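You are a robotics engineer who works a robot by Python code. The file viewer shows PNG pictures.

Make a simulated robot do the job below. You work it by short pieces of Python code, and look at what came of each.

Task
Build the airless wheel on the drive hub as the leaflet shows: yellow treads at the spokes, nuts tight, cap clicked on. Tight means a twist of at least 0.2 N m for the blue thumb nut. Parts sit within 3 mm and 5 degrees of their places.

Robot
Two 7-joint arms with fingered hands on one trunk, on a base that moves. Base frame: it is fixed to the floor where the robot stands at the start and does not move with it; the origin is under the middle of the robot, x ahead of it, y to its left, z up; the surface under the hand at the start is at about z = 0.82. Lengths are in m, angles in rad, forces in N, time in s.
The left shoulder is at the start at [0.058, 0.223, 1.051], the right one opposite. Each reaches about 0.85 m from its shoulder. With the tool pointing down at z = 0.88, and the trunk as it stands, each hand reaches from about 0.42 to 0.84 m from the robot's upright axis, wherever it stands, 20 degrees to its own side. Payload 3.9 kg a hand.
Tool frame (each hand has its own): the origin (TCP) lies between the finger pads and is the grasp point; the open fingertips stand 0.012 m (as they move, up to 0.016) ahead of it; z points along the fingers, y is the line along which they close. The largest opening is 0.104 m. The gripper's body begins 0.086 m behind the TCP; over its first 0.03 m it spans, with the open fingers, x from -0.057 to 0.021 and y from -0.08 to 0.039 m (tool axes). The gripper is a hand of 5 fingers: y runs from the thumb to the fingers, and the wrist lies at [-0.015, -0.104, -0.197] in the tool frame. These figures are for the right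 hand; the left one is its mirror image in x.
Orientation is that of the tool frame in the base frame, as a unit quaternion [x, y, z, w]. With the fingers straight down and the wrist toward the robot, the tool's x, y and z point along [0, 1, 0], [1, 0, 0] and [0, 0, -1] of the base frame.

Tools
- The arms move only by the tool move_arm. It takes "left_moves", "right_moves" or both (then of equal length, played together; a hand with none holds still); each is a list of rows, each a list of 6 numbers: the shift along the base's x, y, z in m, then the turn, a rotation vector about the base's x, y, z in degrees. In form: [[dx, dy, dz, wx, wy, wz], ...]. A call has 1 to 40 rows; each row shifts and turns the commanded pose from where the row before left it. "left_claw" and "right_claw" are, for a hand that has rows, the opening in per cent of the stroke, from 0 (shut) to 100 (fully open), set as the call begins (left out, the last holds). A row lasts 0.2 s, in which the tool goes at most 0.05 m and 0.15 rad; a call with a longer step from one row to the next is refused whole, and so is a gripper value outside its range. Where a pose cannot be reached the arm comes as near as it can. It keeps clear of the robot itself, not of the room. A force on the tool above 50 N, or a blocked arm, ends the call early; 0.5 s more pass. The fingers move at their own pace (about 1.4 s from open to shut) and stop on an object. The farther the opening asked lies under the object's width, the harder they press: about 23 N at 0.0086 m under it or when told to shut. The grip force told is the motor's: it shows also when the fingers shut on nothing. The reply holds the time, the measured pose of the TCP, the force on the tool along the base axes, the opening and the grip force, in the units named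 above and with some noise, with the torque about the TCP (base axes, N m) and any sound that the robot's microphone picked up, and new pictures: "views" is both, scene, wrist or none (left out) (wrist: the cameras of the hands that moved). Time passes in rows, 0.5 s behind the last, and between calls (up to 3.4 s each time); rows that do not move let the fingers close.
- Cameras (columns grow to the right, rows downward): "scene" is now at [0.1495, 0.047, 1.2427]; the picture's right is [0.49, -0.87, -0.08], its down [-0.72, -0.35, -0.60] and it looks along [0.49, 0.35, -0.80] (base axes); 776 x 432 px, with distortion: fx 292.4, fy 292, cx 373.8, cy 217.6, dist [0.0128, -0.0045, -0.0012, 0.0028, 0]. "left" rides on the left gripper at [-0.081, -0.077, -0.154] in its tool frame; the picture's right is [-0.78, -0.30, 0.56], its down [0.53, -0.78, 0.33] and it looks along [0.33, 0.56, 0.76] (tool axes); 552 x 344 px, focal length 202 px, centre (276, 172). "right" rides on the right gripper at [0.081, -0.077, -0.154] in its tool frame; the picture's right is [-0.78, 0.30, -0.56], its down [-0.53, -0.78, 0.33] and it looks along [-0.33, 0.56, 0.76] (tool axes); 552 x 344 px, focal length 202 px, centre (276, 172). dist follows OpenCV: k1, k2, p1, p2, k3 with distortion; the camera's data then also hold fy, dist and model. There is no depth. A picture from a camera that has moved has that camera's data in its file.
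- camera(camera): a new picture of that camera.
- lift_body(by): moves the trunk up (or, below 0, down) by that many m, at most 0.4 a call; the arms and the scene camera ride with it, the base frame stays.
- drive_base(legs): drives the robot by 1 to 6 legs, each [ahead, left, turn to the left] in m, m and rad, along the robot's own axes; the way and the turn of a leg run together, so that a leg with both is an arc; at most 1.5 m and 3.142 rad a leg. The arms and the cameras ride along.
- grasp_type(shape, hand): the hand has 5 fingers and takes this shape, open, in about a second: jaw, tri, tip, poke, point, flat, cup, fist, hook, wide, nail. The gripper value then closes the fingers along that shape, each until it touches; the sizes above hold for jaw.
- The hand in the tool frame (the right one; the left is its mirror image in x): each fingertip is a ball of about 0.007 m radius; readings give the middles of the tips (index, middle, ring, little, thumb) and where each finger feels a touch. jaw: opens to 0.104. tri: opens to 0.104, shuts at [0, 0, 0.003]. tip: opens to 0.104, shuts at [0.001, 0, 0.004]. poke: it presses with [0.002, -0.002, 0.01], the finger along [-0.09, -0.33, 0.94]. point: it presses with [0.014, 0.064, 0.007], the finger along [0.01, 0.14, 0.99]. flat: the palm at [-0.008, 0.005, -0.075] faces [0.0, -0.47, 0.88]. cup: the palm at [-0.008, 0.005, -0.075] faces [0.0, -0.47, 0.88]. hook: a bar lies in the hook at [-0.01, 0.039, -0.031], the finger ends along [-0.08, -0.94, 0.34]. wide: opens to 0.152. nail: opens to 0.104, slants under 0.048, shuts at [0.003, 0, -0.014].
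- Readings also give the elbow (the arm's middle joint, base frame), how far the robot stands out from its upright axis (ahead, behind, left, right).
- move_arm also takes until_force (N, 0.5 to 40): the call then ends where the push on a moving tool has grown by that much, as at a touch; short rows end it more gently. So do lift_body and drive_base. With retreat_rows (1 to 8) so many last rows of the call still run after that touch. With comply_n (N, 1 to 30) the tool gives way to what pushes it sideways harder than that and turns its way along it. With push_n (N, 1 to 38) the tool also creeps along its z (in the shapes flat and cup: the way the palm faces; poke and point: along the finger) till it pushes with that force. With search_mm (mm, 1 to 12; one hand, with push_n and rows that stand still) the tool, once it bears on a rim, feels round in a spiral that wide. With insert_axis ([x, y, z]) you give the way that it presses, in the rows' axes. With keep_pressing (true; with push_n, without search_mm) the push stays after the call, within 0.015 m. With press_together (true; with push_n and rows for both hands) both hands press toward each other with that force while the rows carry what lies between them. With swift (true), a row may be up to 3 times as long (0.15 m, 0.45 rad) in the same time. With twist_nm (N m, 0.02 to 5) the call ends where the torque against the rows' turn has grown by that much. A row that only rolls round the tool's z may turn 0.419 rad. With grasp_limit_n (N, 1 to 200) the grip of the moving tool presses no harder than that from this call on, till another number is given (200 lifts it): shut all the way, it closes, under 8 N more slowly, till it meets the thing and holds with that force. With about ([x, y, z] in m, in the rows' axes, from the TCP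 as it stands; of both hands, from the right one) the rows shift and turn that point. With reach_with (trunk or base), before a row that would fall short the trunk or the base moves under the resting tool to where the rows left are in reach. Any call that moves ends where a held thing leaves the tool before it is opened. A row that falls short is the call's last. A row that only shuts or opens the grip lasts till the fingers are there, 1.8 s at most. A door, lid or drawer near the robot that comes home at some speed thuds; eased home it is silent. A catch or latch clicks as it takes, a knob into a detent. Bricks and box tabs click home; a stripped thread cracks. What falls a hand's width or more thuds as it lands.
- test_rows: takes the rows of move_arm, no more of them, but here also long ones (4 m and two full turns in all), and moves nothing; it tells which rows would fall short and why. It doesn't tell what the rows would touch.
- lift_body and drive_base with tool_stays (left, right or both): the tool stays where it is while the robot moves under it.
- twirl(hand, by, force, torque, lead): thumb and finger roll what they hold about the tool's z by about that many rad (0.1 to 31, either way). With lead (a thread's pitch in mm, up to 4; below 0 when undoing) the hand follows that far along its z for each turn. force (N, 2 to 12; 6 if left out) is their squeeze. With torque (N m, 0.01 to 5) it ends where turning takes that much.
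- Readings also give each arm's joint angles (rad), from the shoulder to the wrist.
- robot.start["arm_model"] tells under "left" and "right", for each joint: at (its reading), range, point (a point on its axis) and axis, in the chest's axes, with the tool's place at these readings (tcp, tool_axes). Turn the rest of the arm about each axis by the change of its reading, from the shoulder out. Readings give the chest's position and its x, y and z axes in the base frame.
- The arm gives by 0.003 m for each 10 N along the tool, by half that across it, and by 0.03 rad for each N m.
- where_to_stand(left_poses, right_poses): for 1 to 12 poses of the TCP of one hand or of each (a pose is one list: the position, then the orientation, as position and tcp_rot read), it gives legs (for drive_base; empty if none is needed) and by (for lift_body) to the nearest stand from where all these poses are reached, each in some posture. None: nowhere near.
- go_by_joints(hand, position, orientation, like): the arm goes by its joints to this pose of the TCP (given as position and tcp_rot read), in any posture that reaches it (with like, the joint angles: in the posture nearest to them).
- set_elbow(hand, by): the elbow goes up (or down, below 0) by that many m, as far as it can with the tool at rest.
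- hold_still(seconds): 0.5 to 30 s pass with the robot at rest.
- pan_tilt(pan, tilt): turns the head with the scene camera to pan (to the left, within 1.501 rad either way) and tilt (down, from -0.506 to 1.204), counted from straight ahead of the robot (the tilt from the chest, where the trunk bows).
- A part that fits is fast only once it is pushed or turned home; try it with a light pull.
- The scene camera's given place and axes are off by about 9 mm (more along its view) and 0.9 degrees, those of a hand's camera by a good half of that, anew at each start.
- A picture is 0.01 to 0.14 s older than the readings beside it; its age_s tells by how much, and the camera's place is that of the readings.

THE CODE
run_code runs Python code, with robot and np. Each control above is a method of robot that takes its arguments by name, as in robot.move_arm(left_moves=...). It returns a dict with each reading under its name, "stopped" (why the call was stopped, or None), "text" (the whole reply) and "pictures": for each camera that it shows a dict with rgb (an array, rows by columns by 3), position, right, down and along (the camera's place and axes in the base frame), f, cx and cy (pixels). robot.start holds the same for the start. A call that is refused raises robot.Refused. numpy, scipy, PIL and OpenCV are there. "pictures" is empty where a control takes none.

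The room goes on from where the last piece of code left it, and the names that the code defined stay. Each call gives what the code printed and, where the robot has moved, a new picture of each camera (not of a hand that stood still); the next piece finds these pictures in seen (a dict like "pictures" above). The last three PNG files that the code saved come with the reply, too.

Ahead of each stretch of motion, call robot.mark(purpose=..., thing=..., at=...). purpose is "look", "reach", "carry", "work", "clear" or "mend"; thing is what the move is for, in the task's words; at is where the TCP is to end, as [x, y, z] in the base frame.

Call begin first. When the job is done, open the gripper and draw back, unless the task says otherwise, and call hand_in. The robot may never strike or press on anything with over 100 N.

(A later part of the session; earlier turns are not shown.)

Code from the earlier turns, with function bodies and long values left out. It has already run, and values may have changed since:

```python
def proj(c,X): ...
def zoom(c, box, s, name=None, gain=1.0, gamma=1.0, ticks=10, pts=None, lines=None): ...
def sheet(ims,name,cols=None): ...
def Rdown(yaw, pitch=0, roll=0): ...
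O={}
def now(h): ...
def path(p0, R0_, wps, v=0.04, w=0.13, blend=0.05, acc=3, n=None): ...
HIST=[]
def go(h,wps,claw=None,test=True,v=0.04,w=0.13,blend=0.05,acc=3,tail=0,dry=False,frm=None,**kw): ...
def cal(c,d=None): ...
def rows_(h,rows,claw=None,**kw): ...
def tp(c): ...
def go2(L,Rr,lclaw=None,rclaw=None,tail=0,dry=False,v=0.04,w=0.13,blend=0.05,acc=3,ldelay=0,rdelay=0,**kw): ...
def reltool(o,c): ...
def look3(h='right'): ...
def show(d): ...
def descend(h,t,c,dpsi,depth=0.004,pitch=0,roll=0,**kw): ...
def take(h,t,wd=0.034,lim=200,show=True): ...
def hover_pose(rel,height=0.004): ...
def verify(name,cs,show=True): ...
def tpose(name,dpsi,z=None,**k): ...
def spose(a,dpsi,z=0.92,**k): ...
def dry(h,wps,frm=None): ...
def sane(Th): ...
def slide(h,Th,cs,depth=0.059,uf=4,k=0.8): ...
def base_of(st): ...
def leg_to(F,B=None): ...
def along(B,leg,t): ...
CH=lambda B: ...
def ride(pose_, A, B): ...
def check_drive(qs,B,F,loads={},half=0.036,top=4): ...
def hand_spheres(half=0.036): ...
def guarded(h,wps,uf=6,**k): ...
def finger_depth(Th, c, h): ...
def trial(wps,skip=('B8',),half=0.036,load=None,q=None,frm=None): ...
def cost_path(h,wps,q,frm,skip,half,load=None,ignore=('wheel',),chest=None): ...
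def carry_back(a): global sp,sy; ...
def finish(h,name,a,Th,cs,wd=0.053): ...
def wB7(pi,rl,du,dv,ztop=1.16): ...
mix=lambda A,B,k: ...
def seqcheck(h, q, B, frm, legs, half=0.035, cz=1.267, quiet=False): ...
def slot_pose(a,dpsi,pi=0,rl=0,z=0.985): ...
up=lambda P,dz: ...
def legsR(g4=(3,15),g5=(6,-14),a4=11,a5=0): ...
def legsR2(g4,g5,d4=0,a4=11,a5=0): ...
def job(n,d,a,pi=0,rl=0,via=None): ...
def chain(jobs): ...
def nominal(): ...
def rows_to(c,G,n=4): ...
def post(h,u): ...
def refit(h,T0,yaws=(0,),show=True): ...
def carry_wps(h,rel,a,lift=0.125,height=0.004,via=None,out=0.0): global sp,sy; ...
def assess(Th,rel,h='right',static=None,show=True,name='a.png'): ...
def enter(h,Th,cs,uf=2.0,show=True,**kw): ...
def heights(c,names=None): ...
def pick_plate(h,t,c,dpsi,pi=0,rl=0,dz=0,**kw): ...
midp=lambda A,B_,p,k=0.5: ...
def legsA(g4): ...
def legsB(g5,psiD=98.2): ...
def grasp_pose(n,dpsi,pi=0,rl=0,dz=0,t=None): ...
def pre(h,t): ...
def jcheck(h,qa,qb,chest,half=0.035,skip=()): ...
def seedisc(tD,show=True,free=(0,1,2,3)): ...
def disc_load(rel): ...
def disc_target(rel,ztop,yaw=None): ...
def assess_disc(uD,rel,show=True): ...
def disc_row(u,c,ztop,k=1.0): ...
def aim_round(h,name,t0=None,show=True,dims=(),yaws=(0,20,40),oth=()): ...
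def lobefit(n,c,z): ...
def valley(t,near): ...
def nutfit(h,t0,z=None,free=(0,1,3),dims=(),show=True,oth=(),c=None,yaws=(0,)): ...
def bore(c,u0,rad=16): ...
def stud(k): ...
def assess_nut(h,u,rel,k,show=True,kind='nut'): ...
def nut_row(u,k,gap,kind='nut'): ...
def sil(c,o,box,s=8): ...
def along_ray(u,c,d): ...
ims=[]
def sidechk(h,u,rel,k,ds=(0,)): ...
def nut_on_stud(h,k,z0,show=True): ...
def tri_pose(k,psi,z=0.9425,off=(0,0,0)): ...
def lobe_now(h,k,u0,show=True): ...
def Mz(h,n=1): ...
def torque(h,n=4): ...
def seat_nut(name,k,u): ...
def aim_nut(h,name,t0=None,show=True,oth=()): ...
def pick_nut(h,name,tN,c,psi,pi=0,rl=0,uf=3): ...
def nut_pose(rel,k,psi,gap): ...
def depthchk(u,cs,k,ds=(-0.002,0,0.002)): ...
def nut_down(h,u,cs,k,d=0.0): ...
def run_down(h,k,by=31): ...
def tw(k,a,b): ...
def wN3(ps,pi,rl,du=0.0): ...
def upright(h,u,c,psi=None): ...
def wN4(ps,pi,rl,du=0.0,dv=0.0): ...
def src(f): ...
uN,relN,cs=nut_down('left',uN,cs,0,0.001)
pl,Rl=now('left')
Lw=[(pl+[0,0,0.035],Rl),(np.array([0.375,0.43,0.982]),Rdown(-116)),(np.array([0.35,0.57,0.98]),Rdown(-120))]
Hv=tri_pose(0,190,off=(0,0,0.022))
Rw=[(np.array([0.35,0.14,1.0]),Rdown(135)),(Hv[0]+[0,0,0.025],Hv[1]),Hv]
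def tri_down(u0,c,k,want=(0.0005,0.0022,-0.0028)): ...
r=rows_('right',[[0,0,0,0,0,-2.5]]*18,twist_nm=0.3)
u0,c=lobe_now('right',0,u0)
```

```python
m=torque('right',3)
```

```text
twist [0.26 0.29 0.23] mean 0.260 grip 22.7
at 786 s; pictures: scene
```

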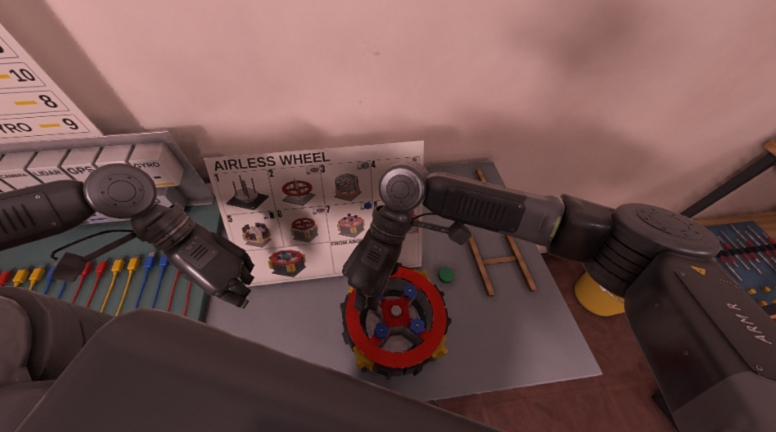

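```python
r=rows_('right',[[0,0,0,0,0,-2.0]]*4+[[0]*6])
m=torque('right',2);u0,c=lobe_now('right',0,u0)
```

```text
t 786.9 stopped None base [0.1111, 0.3175, -0.29] chest [0.0852, 0.3324, 1.2747]
right p [0.3716, 0.3205, 0.942] F [-1.9, 0.5, -0.3] M [-0.02, 0.05, 0.37] w 0.0126 gf 23.5 q [1.196, 0.157, -1.573, 1.669, 1.815, -1.356, -1.312]
   right_touch : [[0.008, 0.0121, 0.0039], [-0.0075, 0.0113, 0.0029], None, None, [-0.0002, -0.0095, 0.002]]
   right joints allow a turn about the tool's z of : [2.618, -2.269]
  at [0.3706 0.319  0.9416] yaw 141.05 tilt [-0.36 -0.1 ]
   twist [0.35 0.33] mean 0.340 grip 23.2
   lobe yaw 16.5 score 0.33 hand yaw 141.0 in tool [ 0.6  2.9 -3.1]
at 788 s; pictures: scene, right, a.png
```

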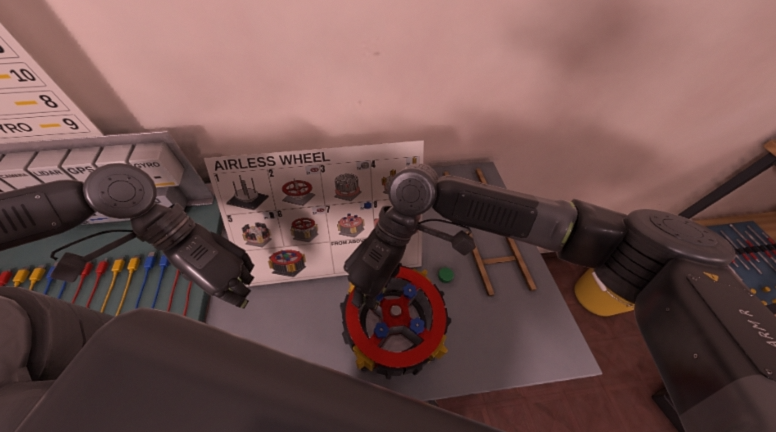

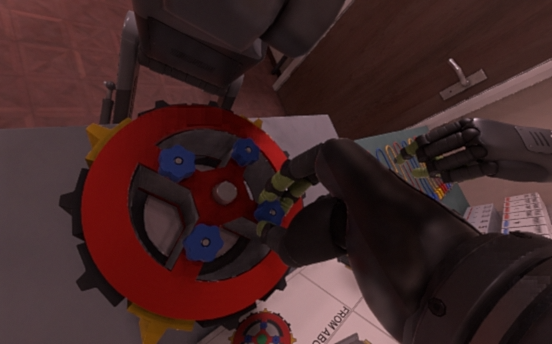

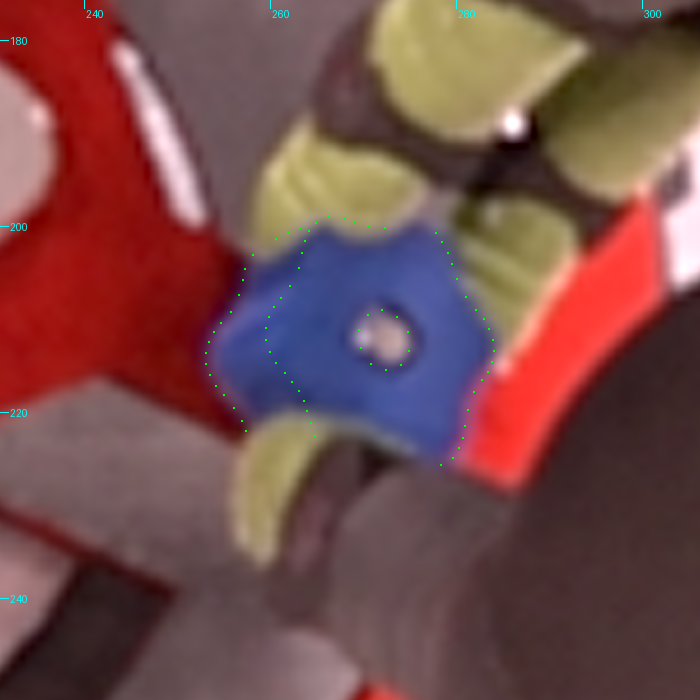

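```python
O['N4']['p'][3]=u0['p'][3]
def hop(k,psi,lift=0.024):
    p,R=now('right');Hv=tri_pose(k,psi,off=(0,0,0.021))
    wps=[(p+[0,0,lift],R),(Hv[0]+[0,0,0.004],Hv[1]),Hv];dry('right',wps+[tri_pose(k,psi),tri_pose(k,psi-40),tri_pose(k,psi-80)])
    rows,T=path(p,R,wps,v=0.025,w=0.13,blend=0.012,acc=2);print(len(rows),'lowest over the way',min(t[0][2] for t in T if np.linalg.norm(t[0][:2]-p[:2])>0.004))
    return [[0.]*6]*3+rows+[[0.]*6]
rows=hop(1,170);print(np.round(np.array(rows)*[1000,1000,1000,1,1,1],1))
```

```text
every row is in reach
7 lowest over the way 0.9635
[[  0.    0.    0.    0.    0.    0. ]
 [  0.    0.    0.    0.    0.    0. ]
 [  0.    0.    0.    0.    0.    0. ]
 [  0.    0.   10.4   0.    0.    0. ]
 [ -5.   -0.7  13.3   0.    0.    2.3]
 [-13.1  -1.8   0.9   0.1   0.1   6.1]
 [-13.4  -1.9   0.4   0.1   0.1   6.2]
 [-13.4  -1.9   0.4   0.1   0.1   6.2]
 [-13.4  -1.9   0.4   0.1   0.1   6.2]
 [ -4.1  -0.6  -3.9   0.    0.    1.9]
 [  0.    0.    0.    0.    0.    0. ]]
at 788 s; pictures: scene
```

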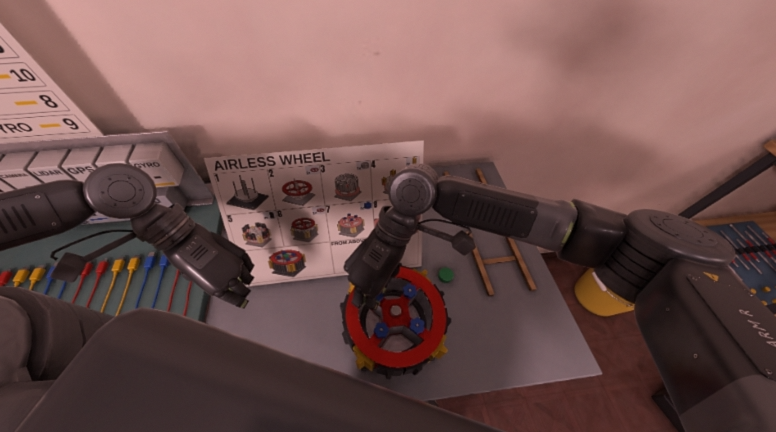

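```python
rows=hop(1,170,lift=0.028)
robot.mark(purpose='reach',thing='blue thumb nut',at=[float(x) for x in tri_pose(1,170)[0]])
r=rows_('right',rows,claw=0.037)
u1,c=lobe_now('right',1,O['N2'])
```

```text
every row is in reach
7 lowest over the way 0.9635
t 791.3 stopped None base [0.1111, 0.3175, -0.29] chest [0.0853, 0.3326, 1.2751]
right p [0.3082, 0.312, 0.9635] F [0.7, 0.7, 0.1] M [-0.02, 0.02, -0.02] w 0.0359 gf 0.1 q [1.229, 0.086, -1.611, 1.799, 1.873, -1.553, -1.529]
   right joints allow a turn about the tool's z of : [2.618, -2.094]
  at [0.3094 0.3129 0.9637] yaw 169.34 tilt [-0.11  0.15]
   lobe yaw 37.4 score 0.37 hand yaw 169.3 in tool [ 0.2  3.6 18.6]
at 791 s; pictures: scene, right, a.png
```

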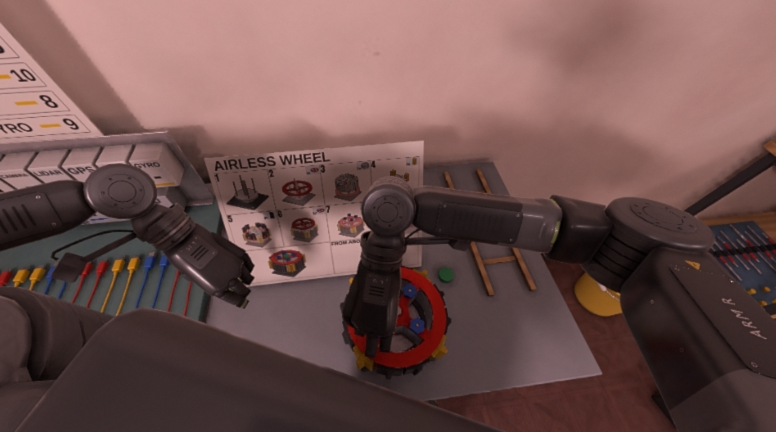

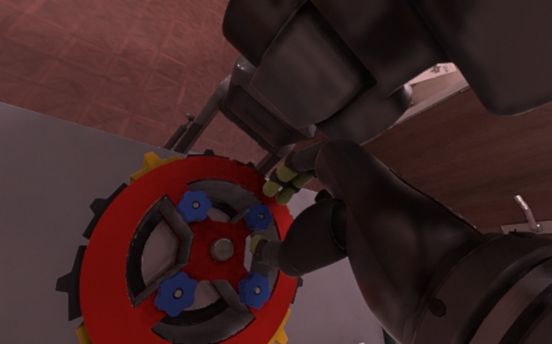

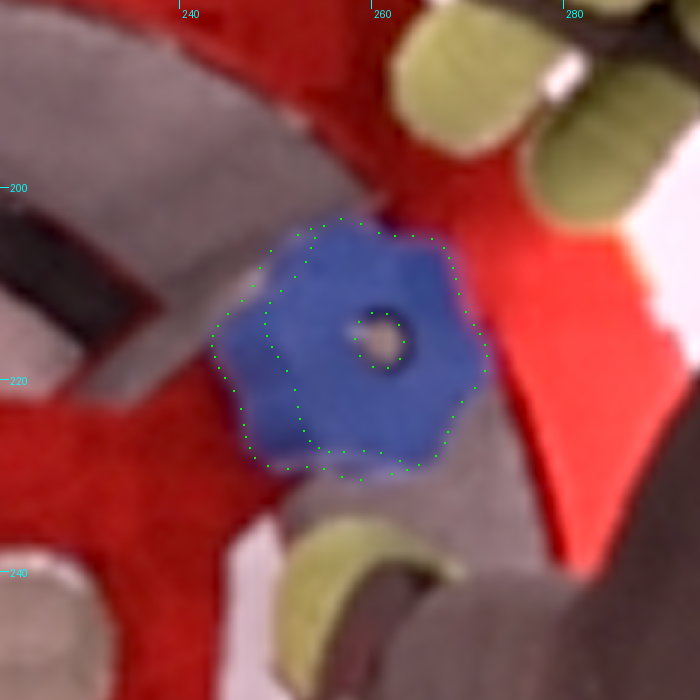

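```python
def tighten(u,c,k,n=28):
    r,(u,c)=tri_down(u,c,k,want=(0.0004,0.0025,-0.0030));rel=reltool(u,c)[0];e=rel-[0.0004,0.0025,-0.003]
    if r['stopped'] or np.abs(e).max()>0.003:print('CHECK',e);return u,c
    robot.mark(purpose='work',thing='blue thumb nut',at=[float(x) for x in np.r_[stud(k)[:2],0.9425]])
    r=rows_('right',[np.r_[tp(c)[1]@e*0.7,0,0,0]]+[[0]*6]*4,claw=0.0,grasp_limit_n=24)
    r=rows_('right',[[0,0,0,0,0,-2.5]]*n,twist_nm=0.34)
    return lobe_now('right',k,u)
u1,c=tighten(u1,c,1);m=torque('right',2)
```

```text
t 792.8 stopped None base [0.1111, 0.3175, -0.29] chest [0.0851, 0.3327, 1.2751]
right p [0.3061, 0.3131, 0.9422] F [0.1, -0.5, 0.4] M [-0.01, -0.01, -0.01] w 0.0359 gf 0.2 q [1.192, 0.082, -1.641, 1.775, 1.831, -1.534, -1.553]
   right joints allow a turn about the tool's z of : [2.618, -2.094]
  at [0.3063 0.3126 0.942 ] yaw 169.27 tilt [0.02 0.2 ]
   lobe yaw 35.5 score 0.34 hand yaw 169.3 in tool [ 1.1  2.2 -2.5]
t 794.6 stopped None base [0.1111, 0.3175, -0.29] chest [0.0857, 0.3328, 1.2751]
right p [0.3073, 0.3122, 0.9412] F [1.0, 0.7, 1.1] M [0.0, 0.03, -0.01] w 0.0116 gf 23.1 q [1.192, 0.086, -1.641, 1.775, 1.831, -1.536, -1.559]
   left_mean force : [-0.11, 0.04, -0.14]
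   right_mean force : [1.57, 1.08, 0.26]
   right_touch : [[0.0081, 0.0128, 0.0032], [-0.0099, 0.0104, 0.0026], None, None, [0.0004, -0.0113, 0.0015]]
   right joints allow a turn about the tool's z of : [2.618, -2.094]
  at [0.3069 0.3129 0.9419] yaw 169.48 tilt [0.07 0.24]
t 802.1 stopped stopped in row 20 (right hand): the torque grew by the amount asked; the commanded pose is now the measured one base [0.1111, 0.3176, -0.29] chest [0.0863, 0.331, 1.2753]
right p [0.3067, 0.311, 0.9422] F [2.9, -0.7, 0.0] M [-0.02, 0.0, 0.37] w 0.0104 gf 23.0 q [1.14, 0.346, -1.611, 2.03, 1.599, -1.122, -0.848]
   right_touch : [[0.0089, 0.0121, 0.0029], [-0.0089, 0.0088, 0.0035], None, None, [-0.001, -0.0114, 0.0023]]
   right joints allow a turn about the tool's z of : [1.745, -2.967]
   stopped in row 20 (right hand) : the torque grew by the amount asked; the commanded pose is now the measured one
  at [0.307  0.3117 0.9419] yaw 122.6 tilt [0.03 0.33]
   lobe yaw 3.5 score 0.4 hand yaw 122.6 in tool [ 0.7  2.4 -3.3]
   twist [0.31 0.32] mean 0.315 grip 23.2
at 803 s; pictures: scene, right, a.png
```

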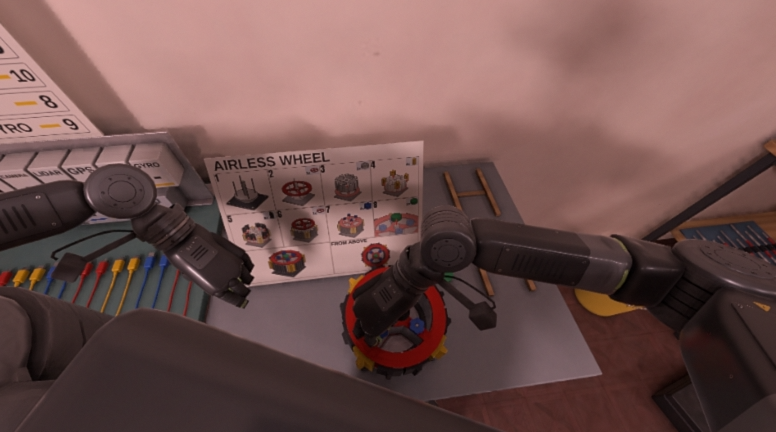

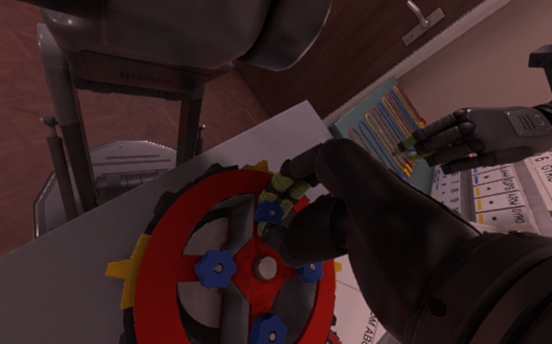

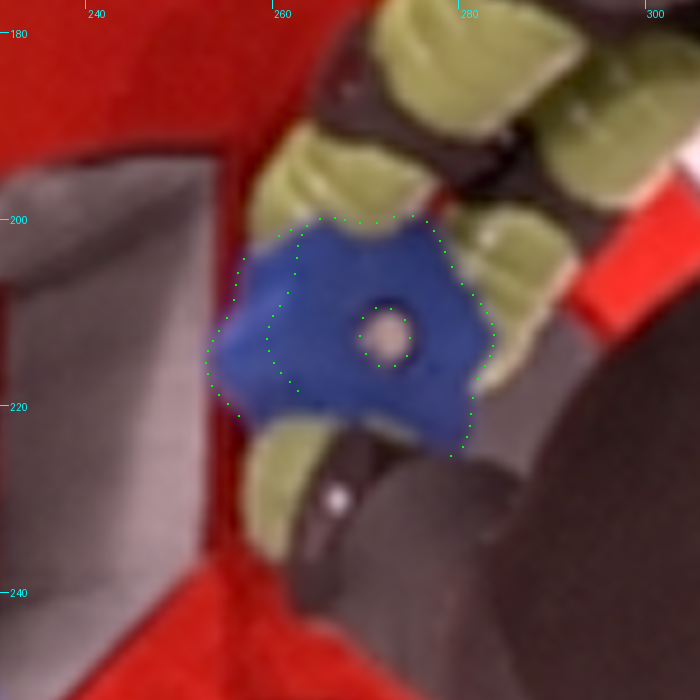

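```python
O['N2']['p'][3]=u1['p'][3]
rows=hop(3,145,lift=0.028)
robot.mark(purpose='reach',thing='blue thumb nut',at=[float(x) for x in tri_pose(3,145)[0]])
r=rows_('right',rows,claw=0.037)
u3,c=lobe_now('right',3,O['N3'])
```

```text
every row is in reach
6 lowest over the way 0.9635
t 806.4 stopped None base [0.1111, 0.3175, -0.29] chest [0.0859, 0.3309, 1.2753]
right p [0.3789, 0.254, 0.9644] F [-0.1, -0.3, -1.2] M [0.0, 0.0, 0.01] w 0.0393 gf 0.0 q [1.223, 0.316, -1.513, 1.731, 1.874, -1.464, -1.442]
   right joints allow a turn about the tool's z of : [2.793, -2.094]
  at [0.38   0.255  0.9644] yaw 144.31 tilt [ 0.31 -0.2 ]
   lobe yaw 9.2 score 0.41 hand yaw 144.3 in tool [-2.7  4.  19.2]
at 806 s; pictures: scene, right, a.png
```

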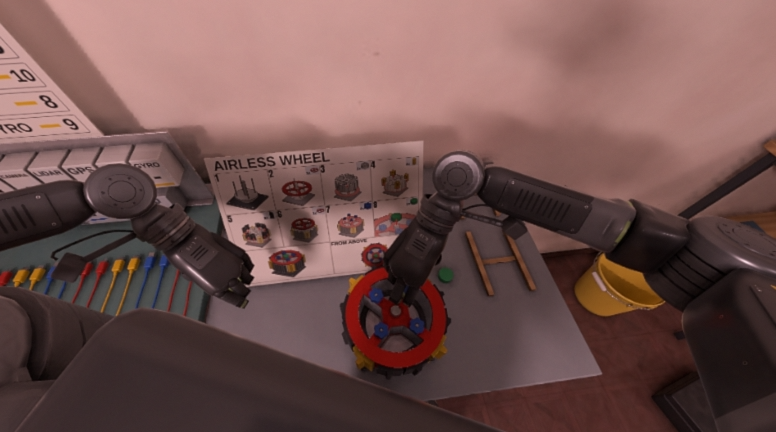

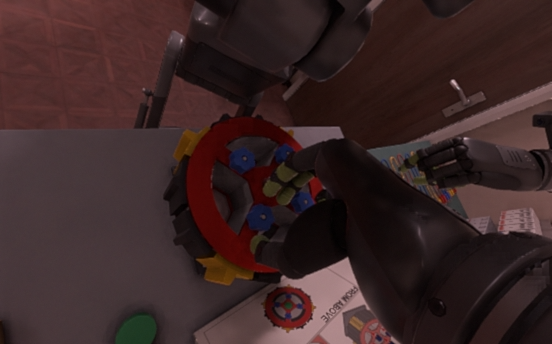

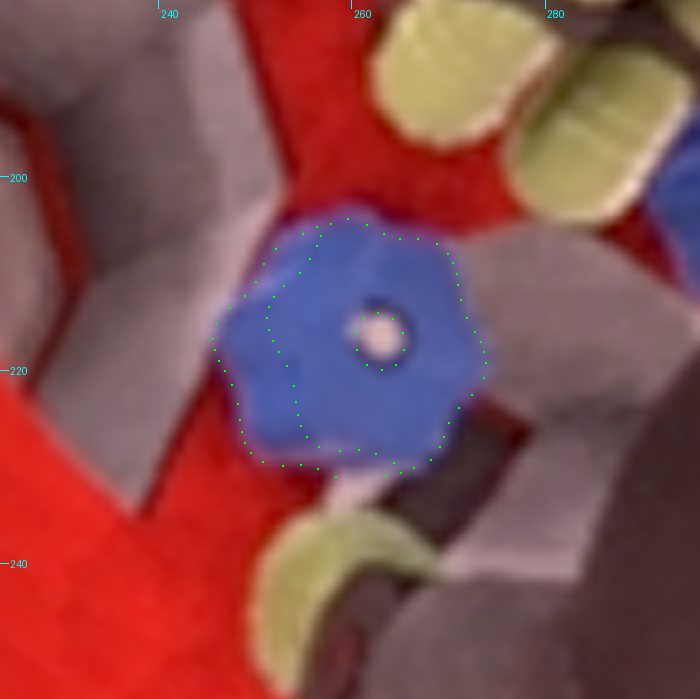

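```python
u3,c=tighten(u3,c,3);m=torque('right',2)
```

```text
t 808.0 stopped None base [0.1111, 0.3175, -0.29] chest [0.0858, 0.331, 1.275]
right p [0.3791, 0.2588, 0.9419] F [0.8, 0.1, 0.3] M [0.0, 0.01, -0.01] w 0.0392 gf 4.8 q [1.201, 0.297, -1.552, 1.696, 1.85, -1.433, -1.47]
   right joints allow a turn about the tool's z of : [2.793, -2.094]
  at [0.3801 0.259  0.9431] yaw 144.32 tilt [ 0.1  -0.15]
   lobe yaw 10.3 score 0.38 hand yaw 144.3 in tool [ 1.6  2.2 -3.2]
t 809.9 stopped None base [0.1112, 0.3176, -0.29] chest [0.0867, 0.3315, 1.275]
right p [0.3826, 0.2589, 0.9429] F [3.8, 3.0, 4.4] M [-0.05, 0.14, -0.05] w 0.0113 gf 23.4 q [1.204, 0.3, -1.548, 1.695, 1.85, -1.433, -1.47]
   left_mean force : [0.23, 0.01, 0.27]
   right_mean force : [1.07, 0.78, 3.68]
   right_touch : [[0.0104, 0.0138, 0.0058], [-0.0085, 0.0095, 0.0026], None, None, [-0.0001, -0.0087, 0.0017]]
   right joints allow a turn about the tool's z of : [2.793, -2.094]
  at [0.3829 0.2586 0.9427] yaw 144.17 tilt [ 0.14 -0.42]
t 816.5 stopped stopped in row 28 (right hand): the held thing left the tool; the commanded pose is now the measured one base [0.1112, 0.3175, -0.29] chest [0.0852, 0.3331, 1.2754]
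right p [0.3759, 0.2661, 0.9406] F [1.8, 10.0, -1.3] M [0.03, 0.03, 0.06] w 0.0007 gf 22.7 q [1.08, 0.586, -1.545, 2.14, 1.143, -0.927, -0.077]
   right_touch : [[0.0059, 0.0009, -0.0002], [-0.0124, 0.0031, 0.0041], None, None, None]
   right joints allow a turn about the tool's z of : [1.571, -3.316]
   stopped in row 28 (right hand) : the held thing left the tool; the commanded pose is now the measured one
  at [0.3753 0.2662 0.9394] yaw 75.27 tilt [0.38 0.09]
   lobe yaw 56.7 score 0.37 hand yaw 75.3 in tool [-4.5 -6.6 -5.2]
   twist [0.07 0.03] mean 0.050 grip 22.8
at 818 s; pictures: scene, right, a.png
```

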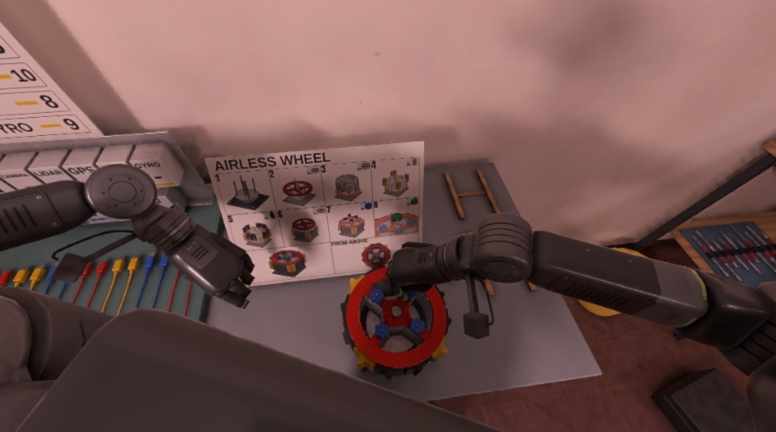

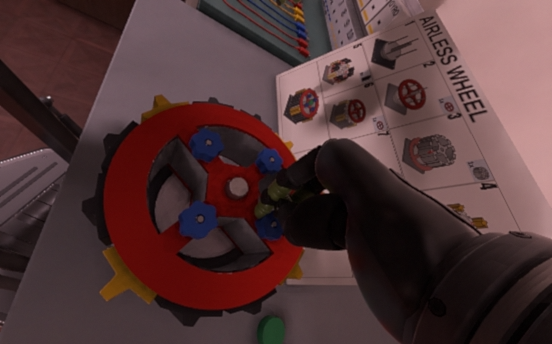

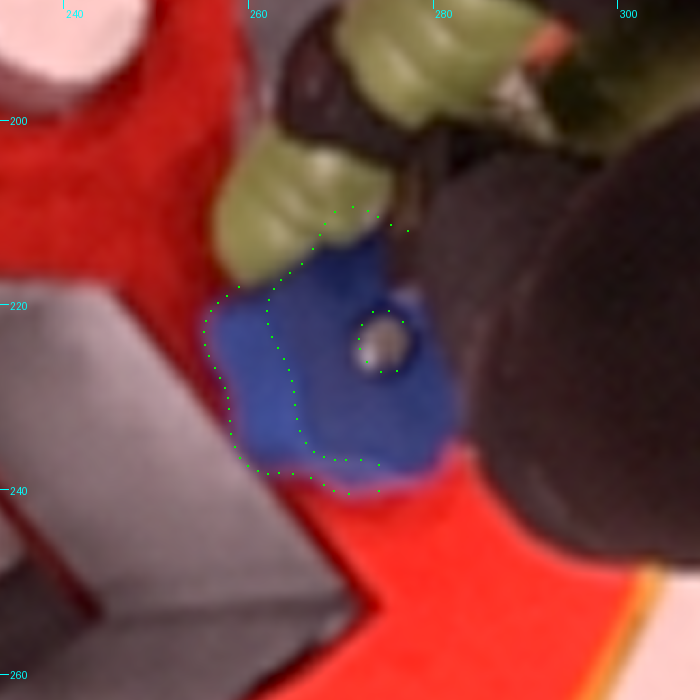

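```python
r=robot.hold_still(seconds=0.5);print(r['right_fingertips'],r['right_touch'],r['right_mean force'],r['right_position'])
for h,r_,p_,R_ in HIST[-4:]:print(r_['t'],r_['right_fingertips'],r_['right_touch'],r_.get('sound'))
cs=look3('right');ims=[]
for x in cs:
    q=proj(cal(x),stud(3));dd=(stud(3)-x['position'])@x['along'];s=0.06*x['f']/dd
    ims.append(zoom(x,np.array([q[0]-s,q[1]-s,q[0]+s,q[1]+s]),int(round(300/s)),None,2.4,0.75,0))
sheet(ims,'a.png')
```

```text
[[0.0094, -0.0003, 0.0023], [-0.0069, 0.0049, 0.0026], [-0.0255, -0.004, -0.0663], [-0.037, -0.0065, -0.0705], [0.0037, 0.0171, -0.0085]] [[0.0077, 0.0018, 0.0006], [-0.0038, 0.0056, 0.0003], None, None, None] [5.73, 10.97, -1.34] [0.379, 0.2665, 0.9396]
Traceback (most recent call last):
  File "code230", line 2, in <module>
    for h,r_,p_,R_ in HIST[-4:]:print(r_['t'],r_['right_fingertips'],r_['right_touch'],r_.get('sound'))
                                                                     ~~^^^^^^^^^^^^^^^
KeyError: 'right_touch'
at 818 s; pictures: scene
```

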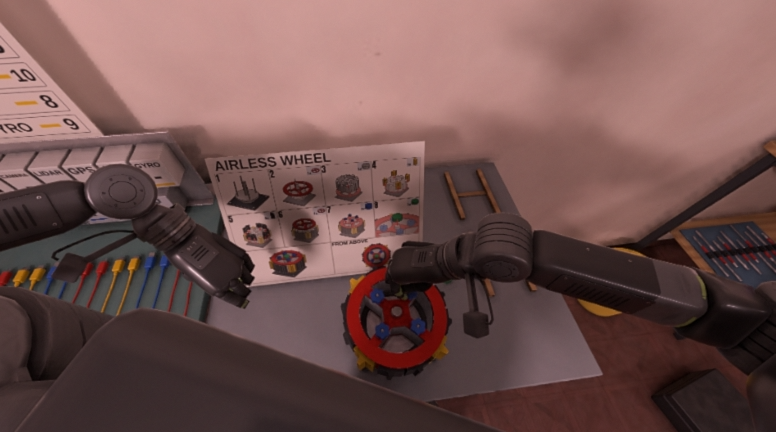

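```python
for h,r_,p_,R_ in HIST[-7:]:print(r_['t'],r_['right_position'],np.array(r_['right_fingertips'])[[0,1,4]].tolist(),r_.get('right_touch'),r_.get('sound'))
cs=look3('right');ims=[]
for x in cs:
    q=proj(cal(x),stud(3));dd=(stud(3)-x['position'])@x['along'];s=0.06*x['f']/dd
    ims.append(zoom(x,np.array([q[0]-s,q[1]-s,q[0]+s,q[1]+s]),int(round(280/s)),None,2.4,0.75,0))
sheet(ims,'a.png')
p,R=now('right');q=np.array(r['right_joint angles'])
for psi in (70,130,190):
    wps=[up((p,R),0.026),tri_pose(3,psi,off=(0,0,0.021)),tri_pose(3,psi),tri_pose(3,psi-30),tri_pose(3,psi-60),tri_pose(3,psi-80)]
    dry('right',wps);out,Q,E,T=cost_path('right',wps,q,(p,R),('N1','N2','N3','N4'),0.025);print(psi,out[:2],np.round(Q[-1],2))
```

```text
792.8 [0.3061, 0.3131, 0.9422] [[0.0083, 0.0267, 0.0045], [-0.0088, 0.0264, 0.0044], [0.0005, -0.0275, 0.0034]] None None
794.6 [0.3073, 0.3122, 0.9412] [[0.0075, 0.0132, 0.0029], [-0.01, 0.0107, 0.003], [0.0004, -0.0114, 0.0018]] [[0.0081, 0.0128, 0.0032], [-0.0099, 0.0104, 0.0026], None, None, [0.0004, -0.0113, 0.0015]] None
802.1 [0.3067, 0.311, 0.9422] [[0.01, 0.0117, 0.0041], [-0.0097, 0.0097, 0.0029], [-0.0007, -0.0125, 0.0017]] [[0.0089, 0.0121, 0.0029], [-0.0089, 0.0088, 0.0035], None, None, [-0.001, -0.0114, 0.0023]] None
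806.4 [0.3789, 0.254, 0.9644] [[0.0073, 0.0247, 0.0045], [-0.0095, 0.0244, 0.0037], [0.0001, -0.0271, 0.0034]] None None
808.0 [0.3791, 0.2588, 0.9419] [[0.0078, 0.0262, 0.0041], [-0.0095, 0.0244, 0.0037], [0.0001, -0.0271, 0.0034]] None None
809.9 [0.3826, 0.2589, 0.9429] [[0.0104, 0.0149, 0.0053], [-0.009, 0.0085, 0.002], [0.0007, -0.0107, 0.0024]] [[0.0104, 0.0138, 0.0058], [-0.0085, 0.0095, 0.0026], None, None, [-0.0001, -0.0087, 0.0017]] None
816.5 [0.3759, 0.2661, 0.9406] [[0.0079, 0.0014, 0.0027], [-0.0143, 0.0059, 0.0048], [-0.002, 0.0162, -0.008]] [[0.0059, 0.0009, -0.0002], [-0.0124, 0.0031, 0.0041], None, None, None] None
every row is in reach
70 [(110, 'tip-table', 0), (115, 'hand-leaflet', 0)] [ 0.68  0.27 -1.43  2.3   0.1  -1.96  1.38]
every row is in reach
130 [(110, 'tip-table', 0), (115, 'hand-leaflet', 0)] [ 0.96  0.61 -1.49  2.28  0.71 -1.1   0.51]
every row is in reach
190 [(103, 'arm-leaflet', 19), (110, 'hand-leaflet', 19)] [ 1.16  0.49 -1.54  1.91  1.67 -1.1  -0.92]
at 818 s; pictures: scene, a.png
```

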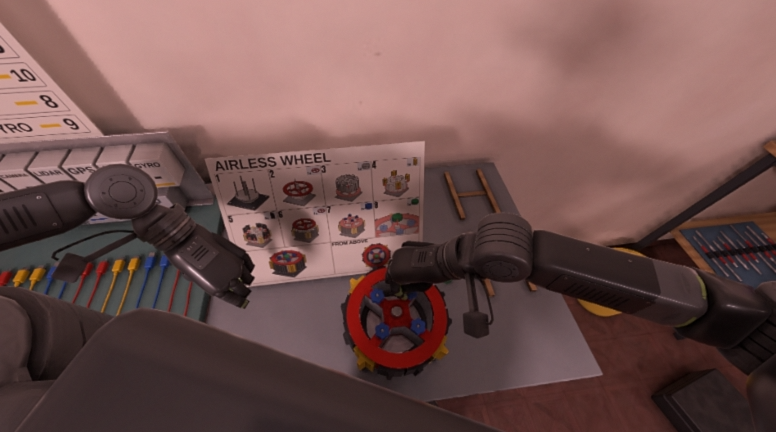

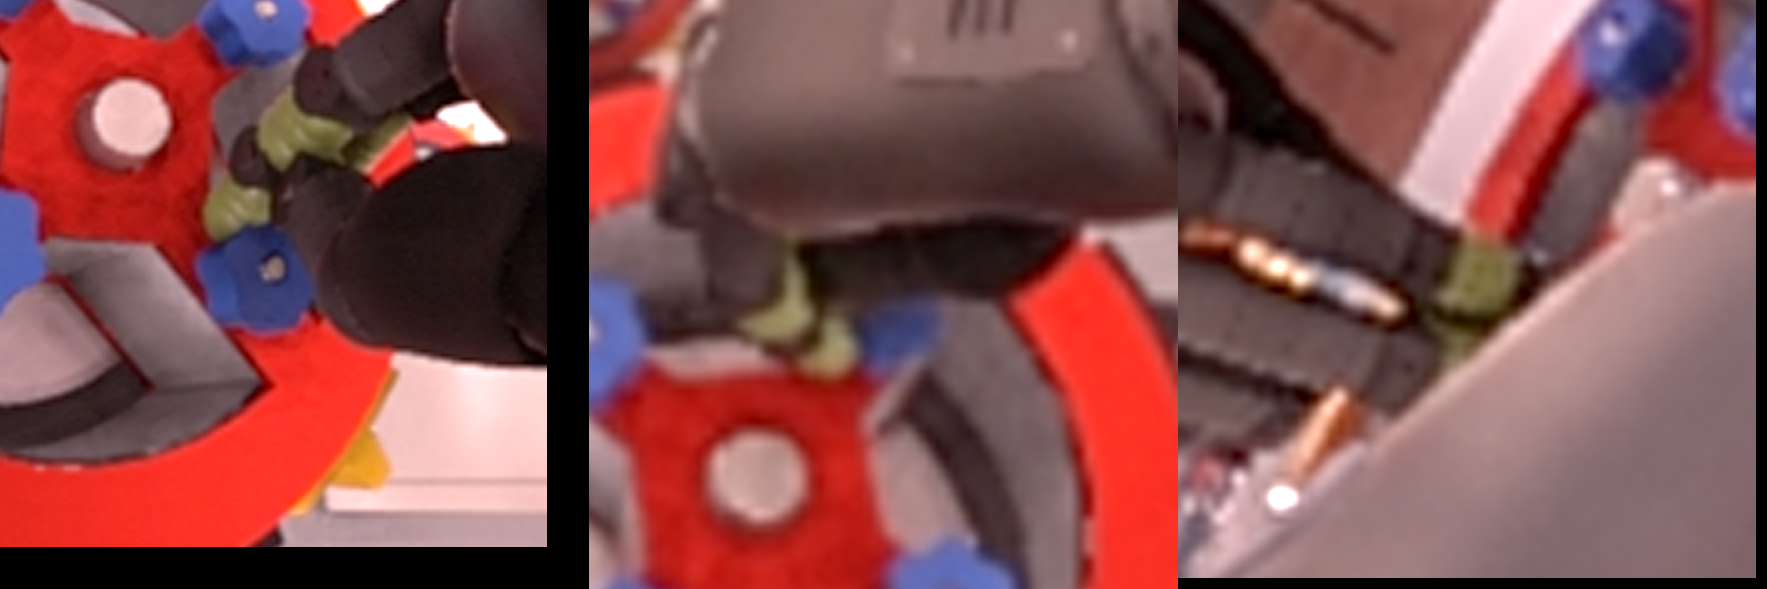

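```python
robot.mark(purpose='mend',thing='blue thumb nut',at=[float(x) for x in tri_pose(3,70)[0]])
p,R=now('right');y_=R[:,1]*[1,1,0]
r=rows_('right',[np.r_[y_*0.004+[0,0,0.002],0,0,0],np.r_[y_*0.002+[0,0,0.008],0,0,0],[0,0,0.014,0,0,0]],grasp_limit_n=3)
r=go('right',[tri_pose(3,70,off=(0,0,0.022))],claw=0.037,v=0.006,tail=3,grasp_limit_n=24)
print(r['right_fingertips'])
u3,c=lobe_now('right',3,u3)
```

```text
t 819.9 stopped None base [0.1111, 0.3175, -0.29] chest [0.085, 0.3319, 1.2746]
right p [0.3783, 0.2691, 0.965] F [0.2, -0.3, 0.2] M [0.0, 0.01, 0.02] w 0.0002 gf 2.9 q [1.124, 0.565, -1.51, 2.162, 1.176, -0.977, -0.031]
   right joints allow a turn about the tool's z of : [1.396, -3.316]
  at [0.3786 0.2694 0.9653] yaw 74.97 tilt [ 0.17 -0.08]
t 821.5 stopped None base [0.1111, 0.3175, -0.29] chest [0.085, 0.3319, 1.2746]
right p [0.3783, 0.2561, 0.9632] F [0.2, -0.5, 0.8] M [0.0, -0.02, 0.0] w 0.0367 gf 0.1 q [1.103, 0.614, -1.499, 2.201, 1.108, -0.984, 0.056]
   left_mean force : [-0.08, -0.18, 0.28]
   right_mean force : [0.34, 0.06, 0.17]
   right joints allow a turn about the tool's z of : [1.396, -3.491]
  at [0.3783 0.2564 0.9629] err mm [ 0.7  1.3 -1.6] rot err [-0.04 -0.16  0.13] rows 8
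[[0.0085, 0.0249, 0.0034], [-0.009, 0.026, 0.0043], [-0.0241, -0.0065, -0.0547], [-0.0357, -0.0082, -0.062], [-0.0002, -0.0267, 0.0025]]
   lobe yaw 55.8 score 0.32 hand yaw 70.1 in tool [ 1.   2.7 17.9]
at 822 s; pictures: scene, right, a.png
```

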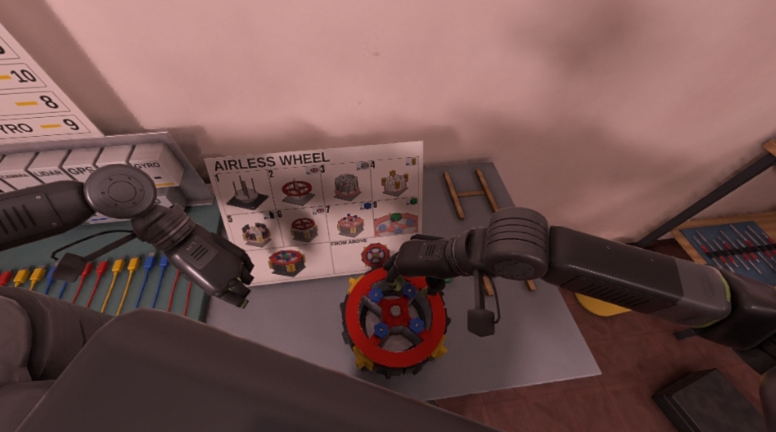

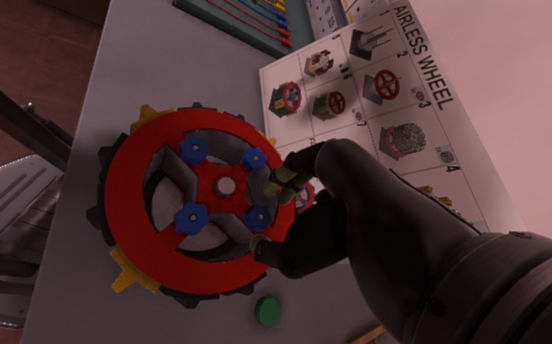

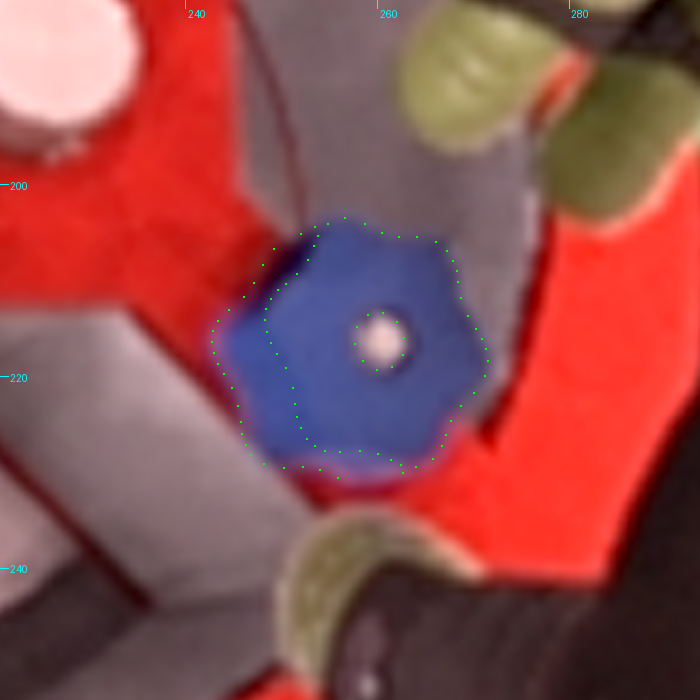

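```python
r,(u3,c)=tri_down(u3,c,3,want=(0.0004,0.0025,-0.0030));rel=reltool(u3,c)[0];e=rel-[0.0004,0.0025,-0.003];print(e)
if not r['stopped'] and np.abs(e).max()<0.003:
    robot.mark(purpose='work',thing='blue thumb nut',at=[float(x) for x in np.r_[stud(3)[:2],0.9425]])
    r=rows_('right',[np.r_[tp(c)[1]@e*0.5,0,0,0]]+[[0]*6]*4,claw=0.0,grasp_limit_n=24);print(r['right_fingertips'])
    u3,c=lobe_now('right',3,u3)
```

```text
t 822.9 stopped None base [0.1111, 0.3175, -0.29] chest [0.085, 0.3319, 1.2746]
right p [0.3779, 0.2554, 0.9429] F [-0.5, 0.1, 0.4] M [0.02, -0.01, 0.01] w 0.0367 gf 0.0 q [1.063, 0.613, -1.524, 2.173, 1.065, -0.955, 0.037]
   right joints allow a turn about the tool's z of : [1.396, -3.491]
  at [0.3771 0.2565 0.9422] yaw 70.12 tilt [-0.13 -0.09]
   lobe yaw 57.5 score 0.31 hand yaw 70.1 in tool [-0.1  2.9 -2.6]
[-0.0005  0.0004  0.0004]
t 825.1 stopped None base [0.1111, 0.3175, -0.29] chest [0.0853, 0.3322, 1.2746]
right p [0.3782, 0.2568, 0.9422] F [1.3, 3.1, 0.3] M [0.07, 0.0, -0.07] w 0.0164 gf 23.0 q [1.061, 0.613, -1.524, 2.169, 1.066, -0.949, 0.033]
   left_mean force : [0.0, -0.26, -0.25]
   right_mean force : [0.5, 1.65, 0.15]
   right_touch : [[0.0075, 0.0116, 0.0042], [-0.006, 0.0112, 0.0047], None, None, [0.0, -0.0112, 0.0019]]
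   right joints allow a turn about the tool's z of : [1.396, -3.491]
  at [0.378  0.2566 0.9408] yaw 70.08 tilt [ 0.05 -0.1 ]
[[0.0099, 0.0158, 0.0041], [-0.0082, 0.0147, 0.0044], [-0.0254, -0.0059, -0.064], [-0.0362, -0.007, -0.0686], [0.0006, -0.0157, 0.0024]]
   lobe yaw 57.5 score 0.34 hand yaw 70.1 in tool [ 1.1  1.9 -3.4]
at 825 s; pictures: scene, right, a.png
```

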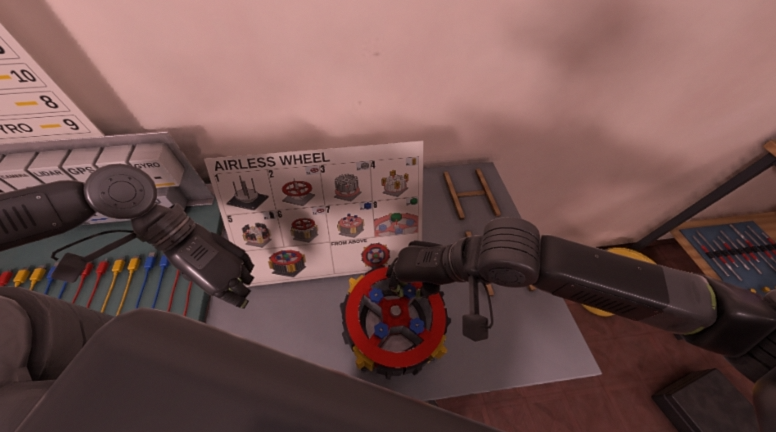

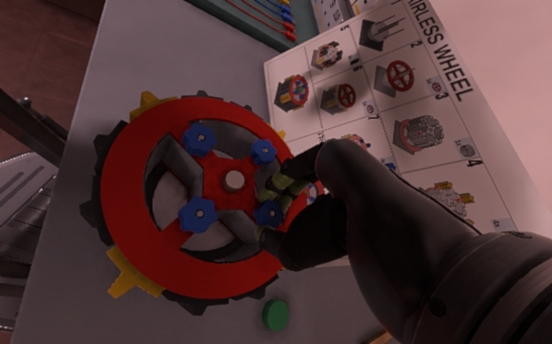

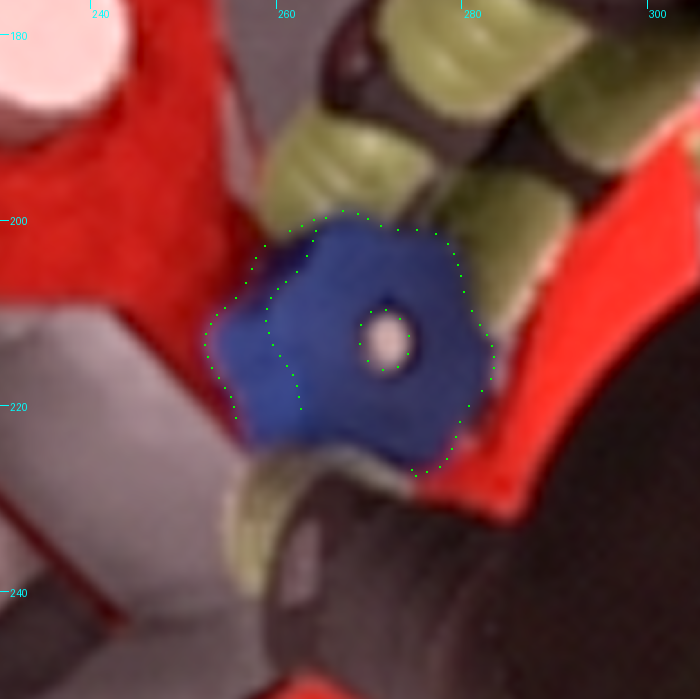

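```python
r=rows_('right',[[0,0,0,0,0,-2.5]]*18,twist_nm=0.36);print(r['right_fingertips'])
u3,c=lobe_now('right',3,u3);m=torque('right',2)
```

```text
t 831.2 stopped None base [0.1111, 0.3175, -0.29] chest [0.0852, 0.3321, 1.2746]
right p [0.3775, 0.2567, 0.9427] F [4.6, 5.0, 0.1] M [-0.01, -0.04, 0.12] w 0.0154 gf 23.0 q [0.81, 0.504, -1.431, 2.342, 0.386, -1.44, 0.93]
   right_touch : [[0.0062, 0.0106, 0.0045], [-0.0068, 0.0106, 0.0041], None, None, [0.0067, -0.0094, 0.0022]]
   right joints allow a turn about the tool's z of : [0.698, -4.189]
  at [0.3782 0.2563 0.9426] yaw 25.48 tilt [ 0.29 -0.24]
[[0.0075, 0.014, 0.0036], [-0.011, 0.0131, 0.0043], [-0.0266, -0.0043, -0.0663], [-0.0361, -0.0046, -0.0708], [0.0102, -0.0148, 0.003]]
   lobe yaw 31.6 score 0.33 hand yaw 25.5 in tool [ 0.4  0.8 -2.7]
   twist [0.01 0.02] mean 0.015 grip 22.8
at 832 s; pictures: scene, right, a.png
```

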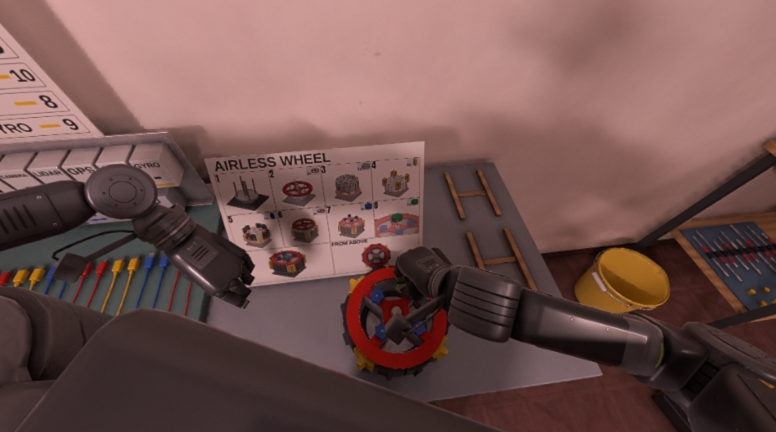

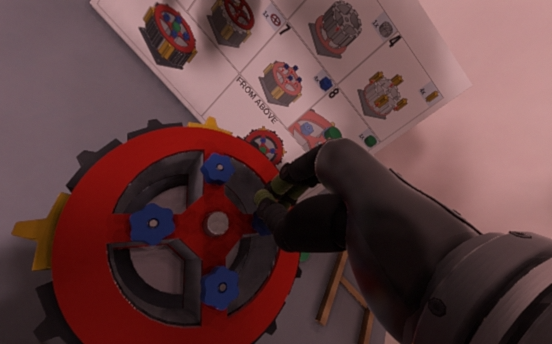

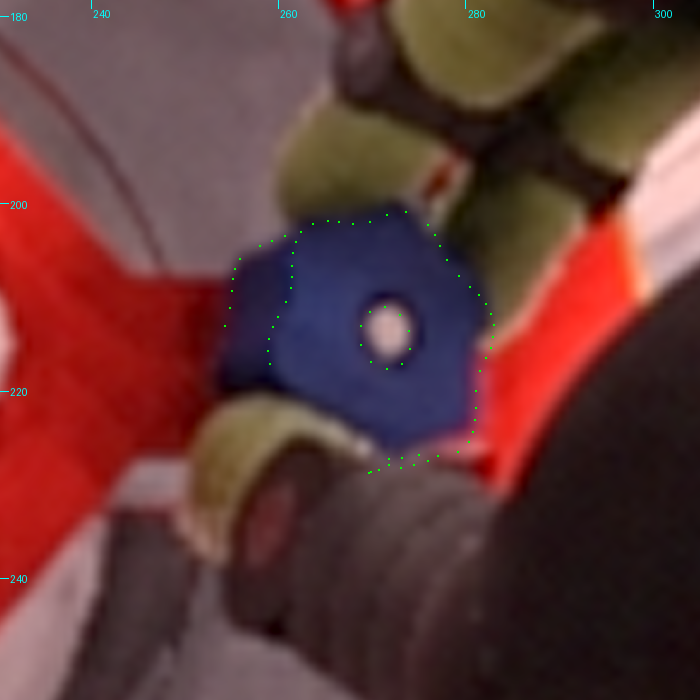

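```python
for i in range(3):
    r=rows_('right',[[0,0,0,0,0,-2.5]]*3);tips=np.array(r['right_fingertips'])[[0,1,4]];print(tips.tolist())
    u3,c=lobe_now('right',3,u3)
    if r['stopped'] or r['right_moment'][2]>0.29 or tips[2][2]<-0.001 or np.linalg.norm(r['right_contact_force'])>12:break
```

```text
t 833.4 stopped None base [0.1111, 0.3175, -0.29] chest [0.0872, 0.3329, 1.2764]
right p [0.3829, 0.2584, 0.9452] F [14.5, 9.8, 0.4] M [0.01, -0.07, 0.02] w 0.0025 gf 23.3 q [0.789, 0.464, -1.431, 2.344, 0.309, -1.541, 1.052]
   right_touch : [None, [-0.004, 0.0052, 0.0037], None, None, None]
   right joints allow a turn about the tool's z of : [0.524, -4.363]
  at [0.3833 0.2583 0.9433] yaw 17.46 tilt [ 0.5  -0.48]
[[0.0096, 0.0083, 0.0052], [-0.0062, 0.0085, 0.004], [0.017, 0.0075, -0.0048]]
   lobe yaw 38.9 score 0.1 hand yaw 17.5 in tool [ 0.8 -5.3 -1.6]
at 833 s; pictures: scene, right, a.png
```

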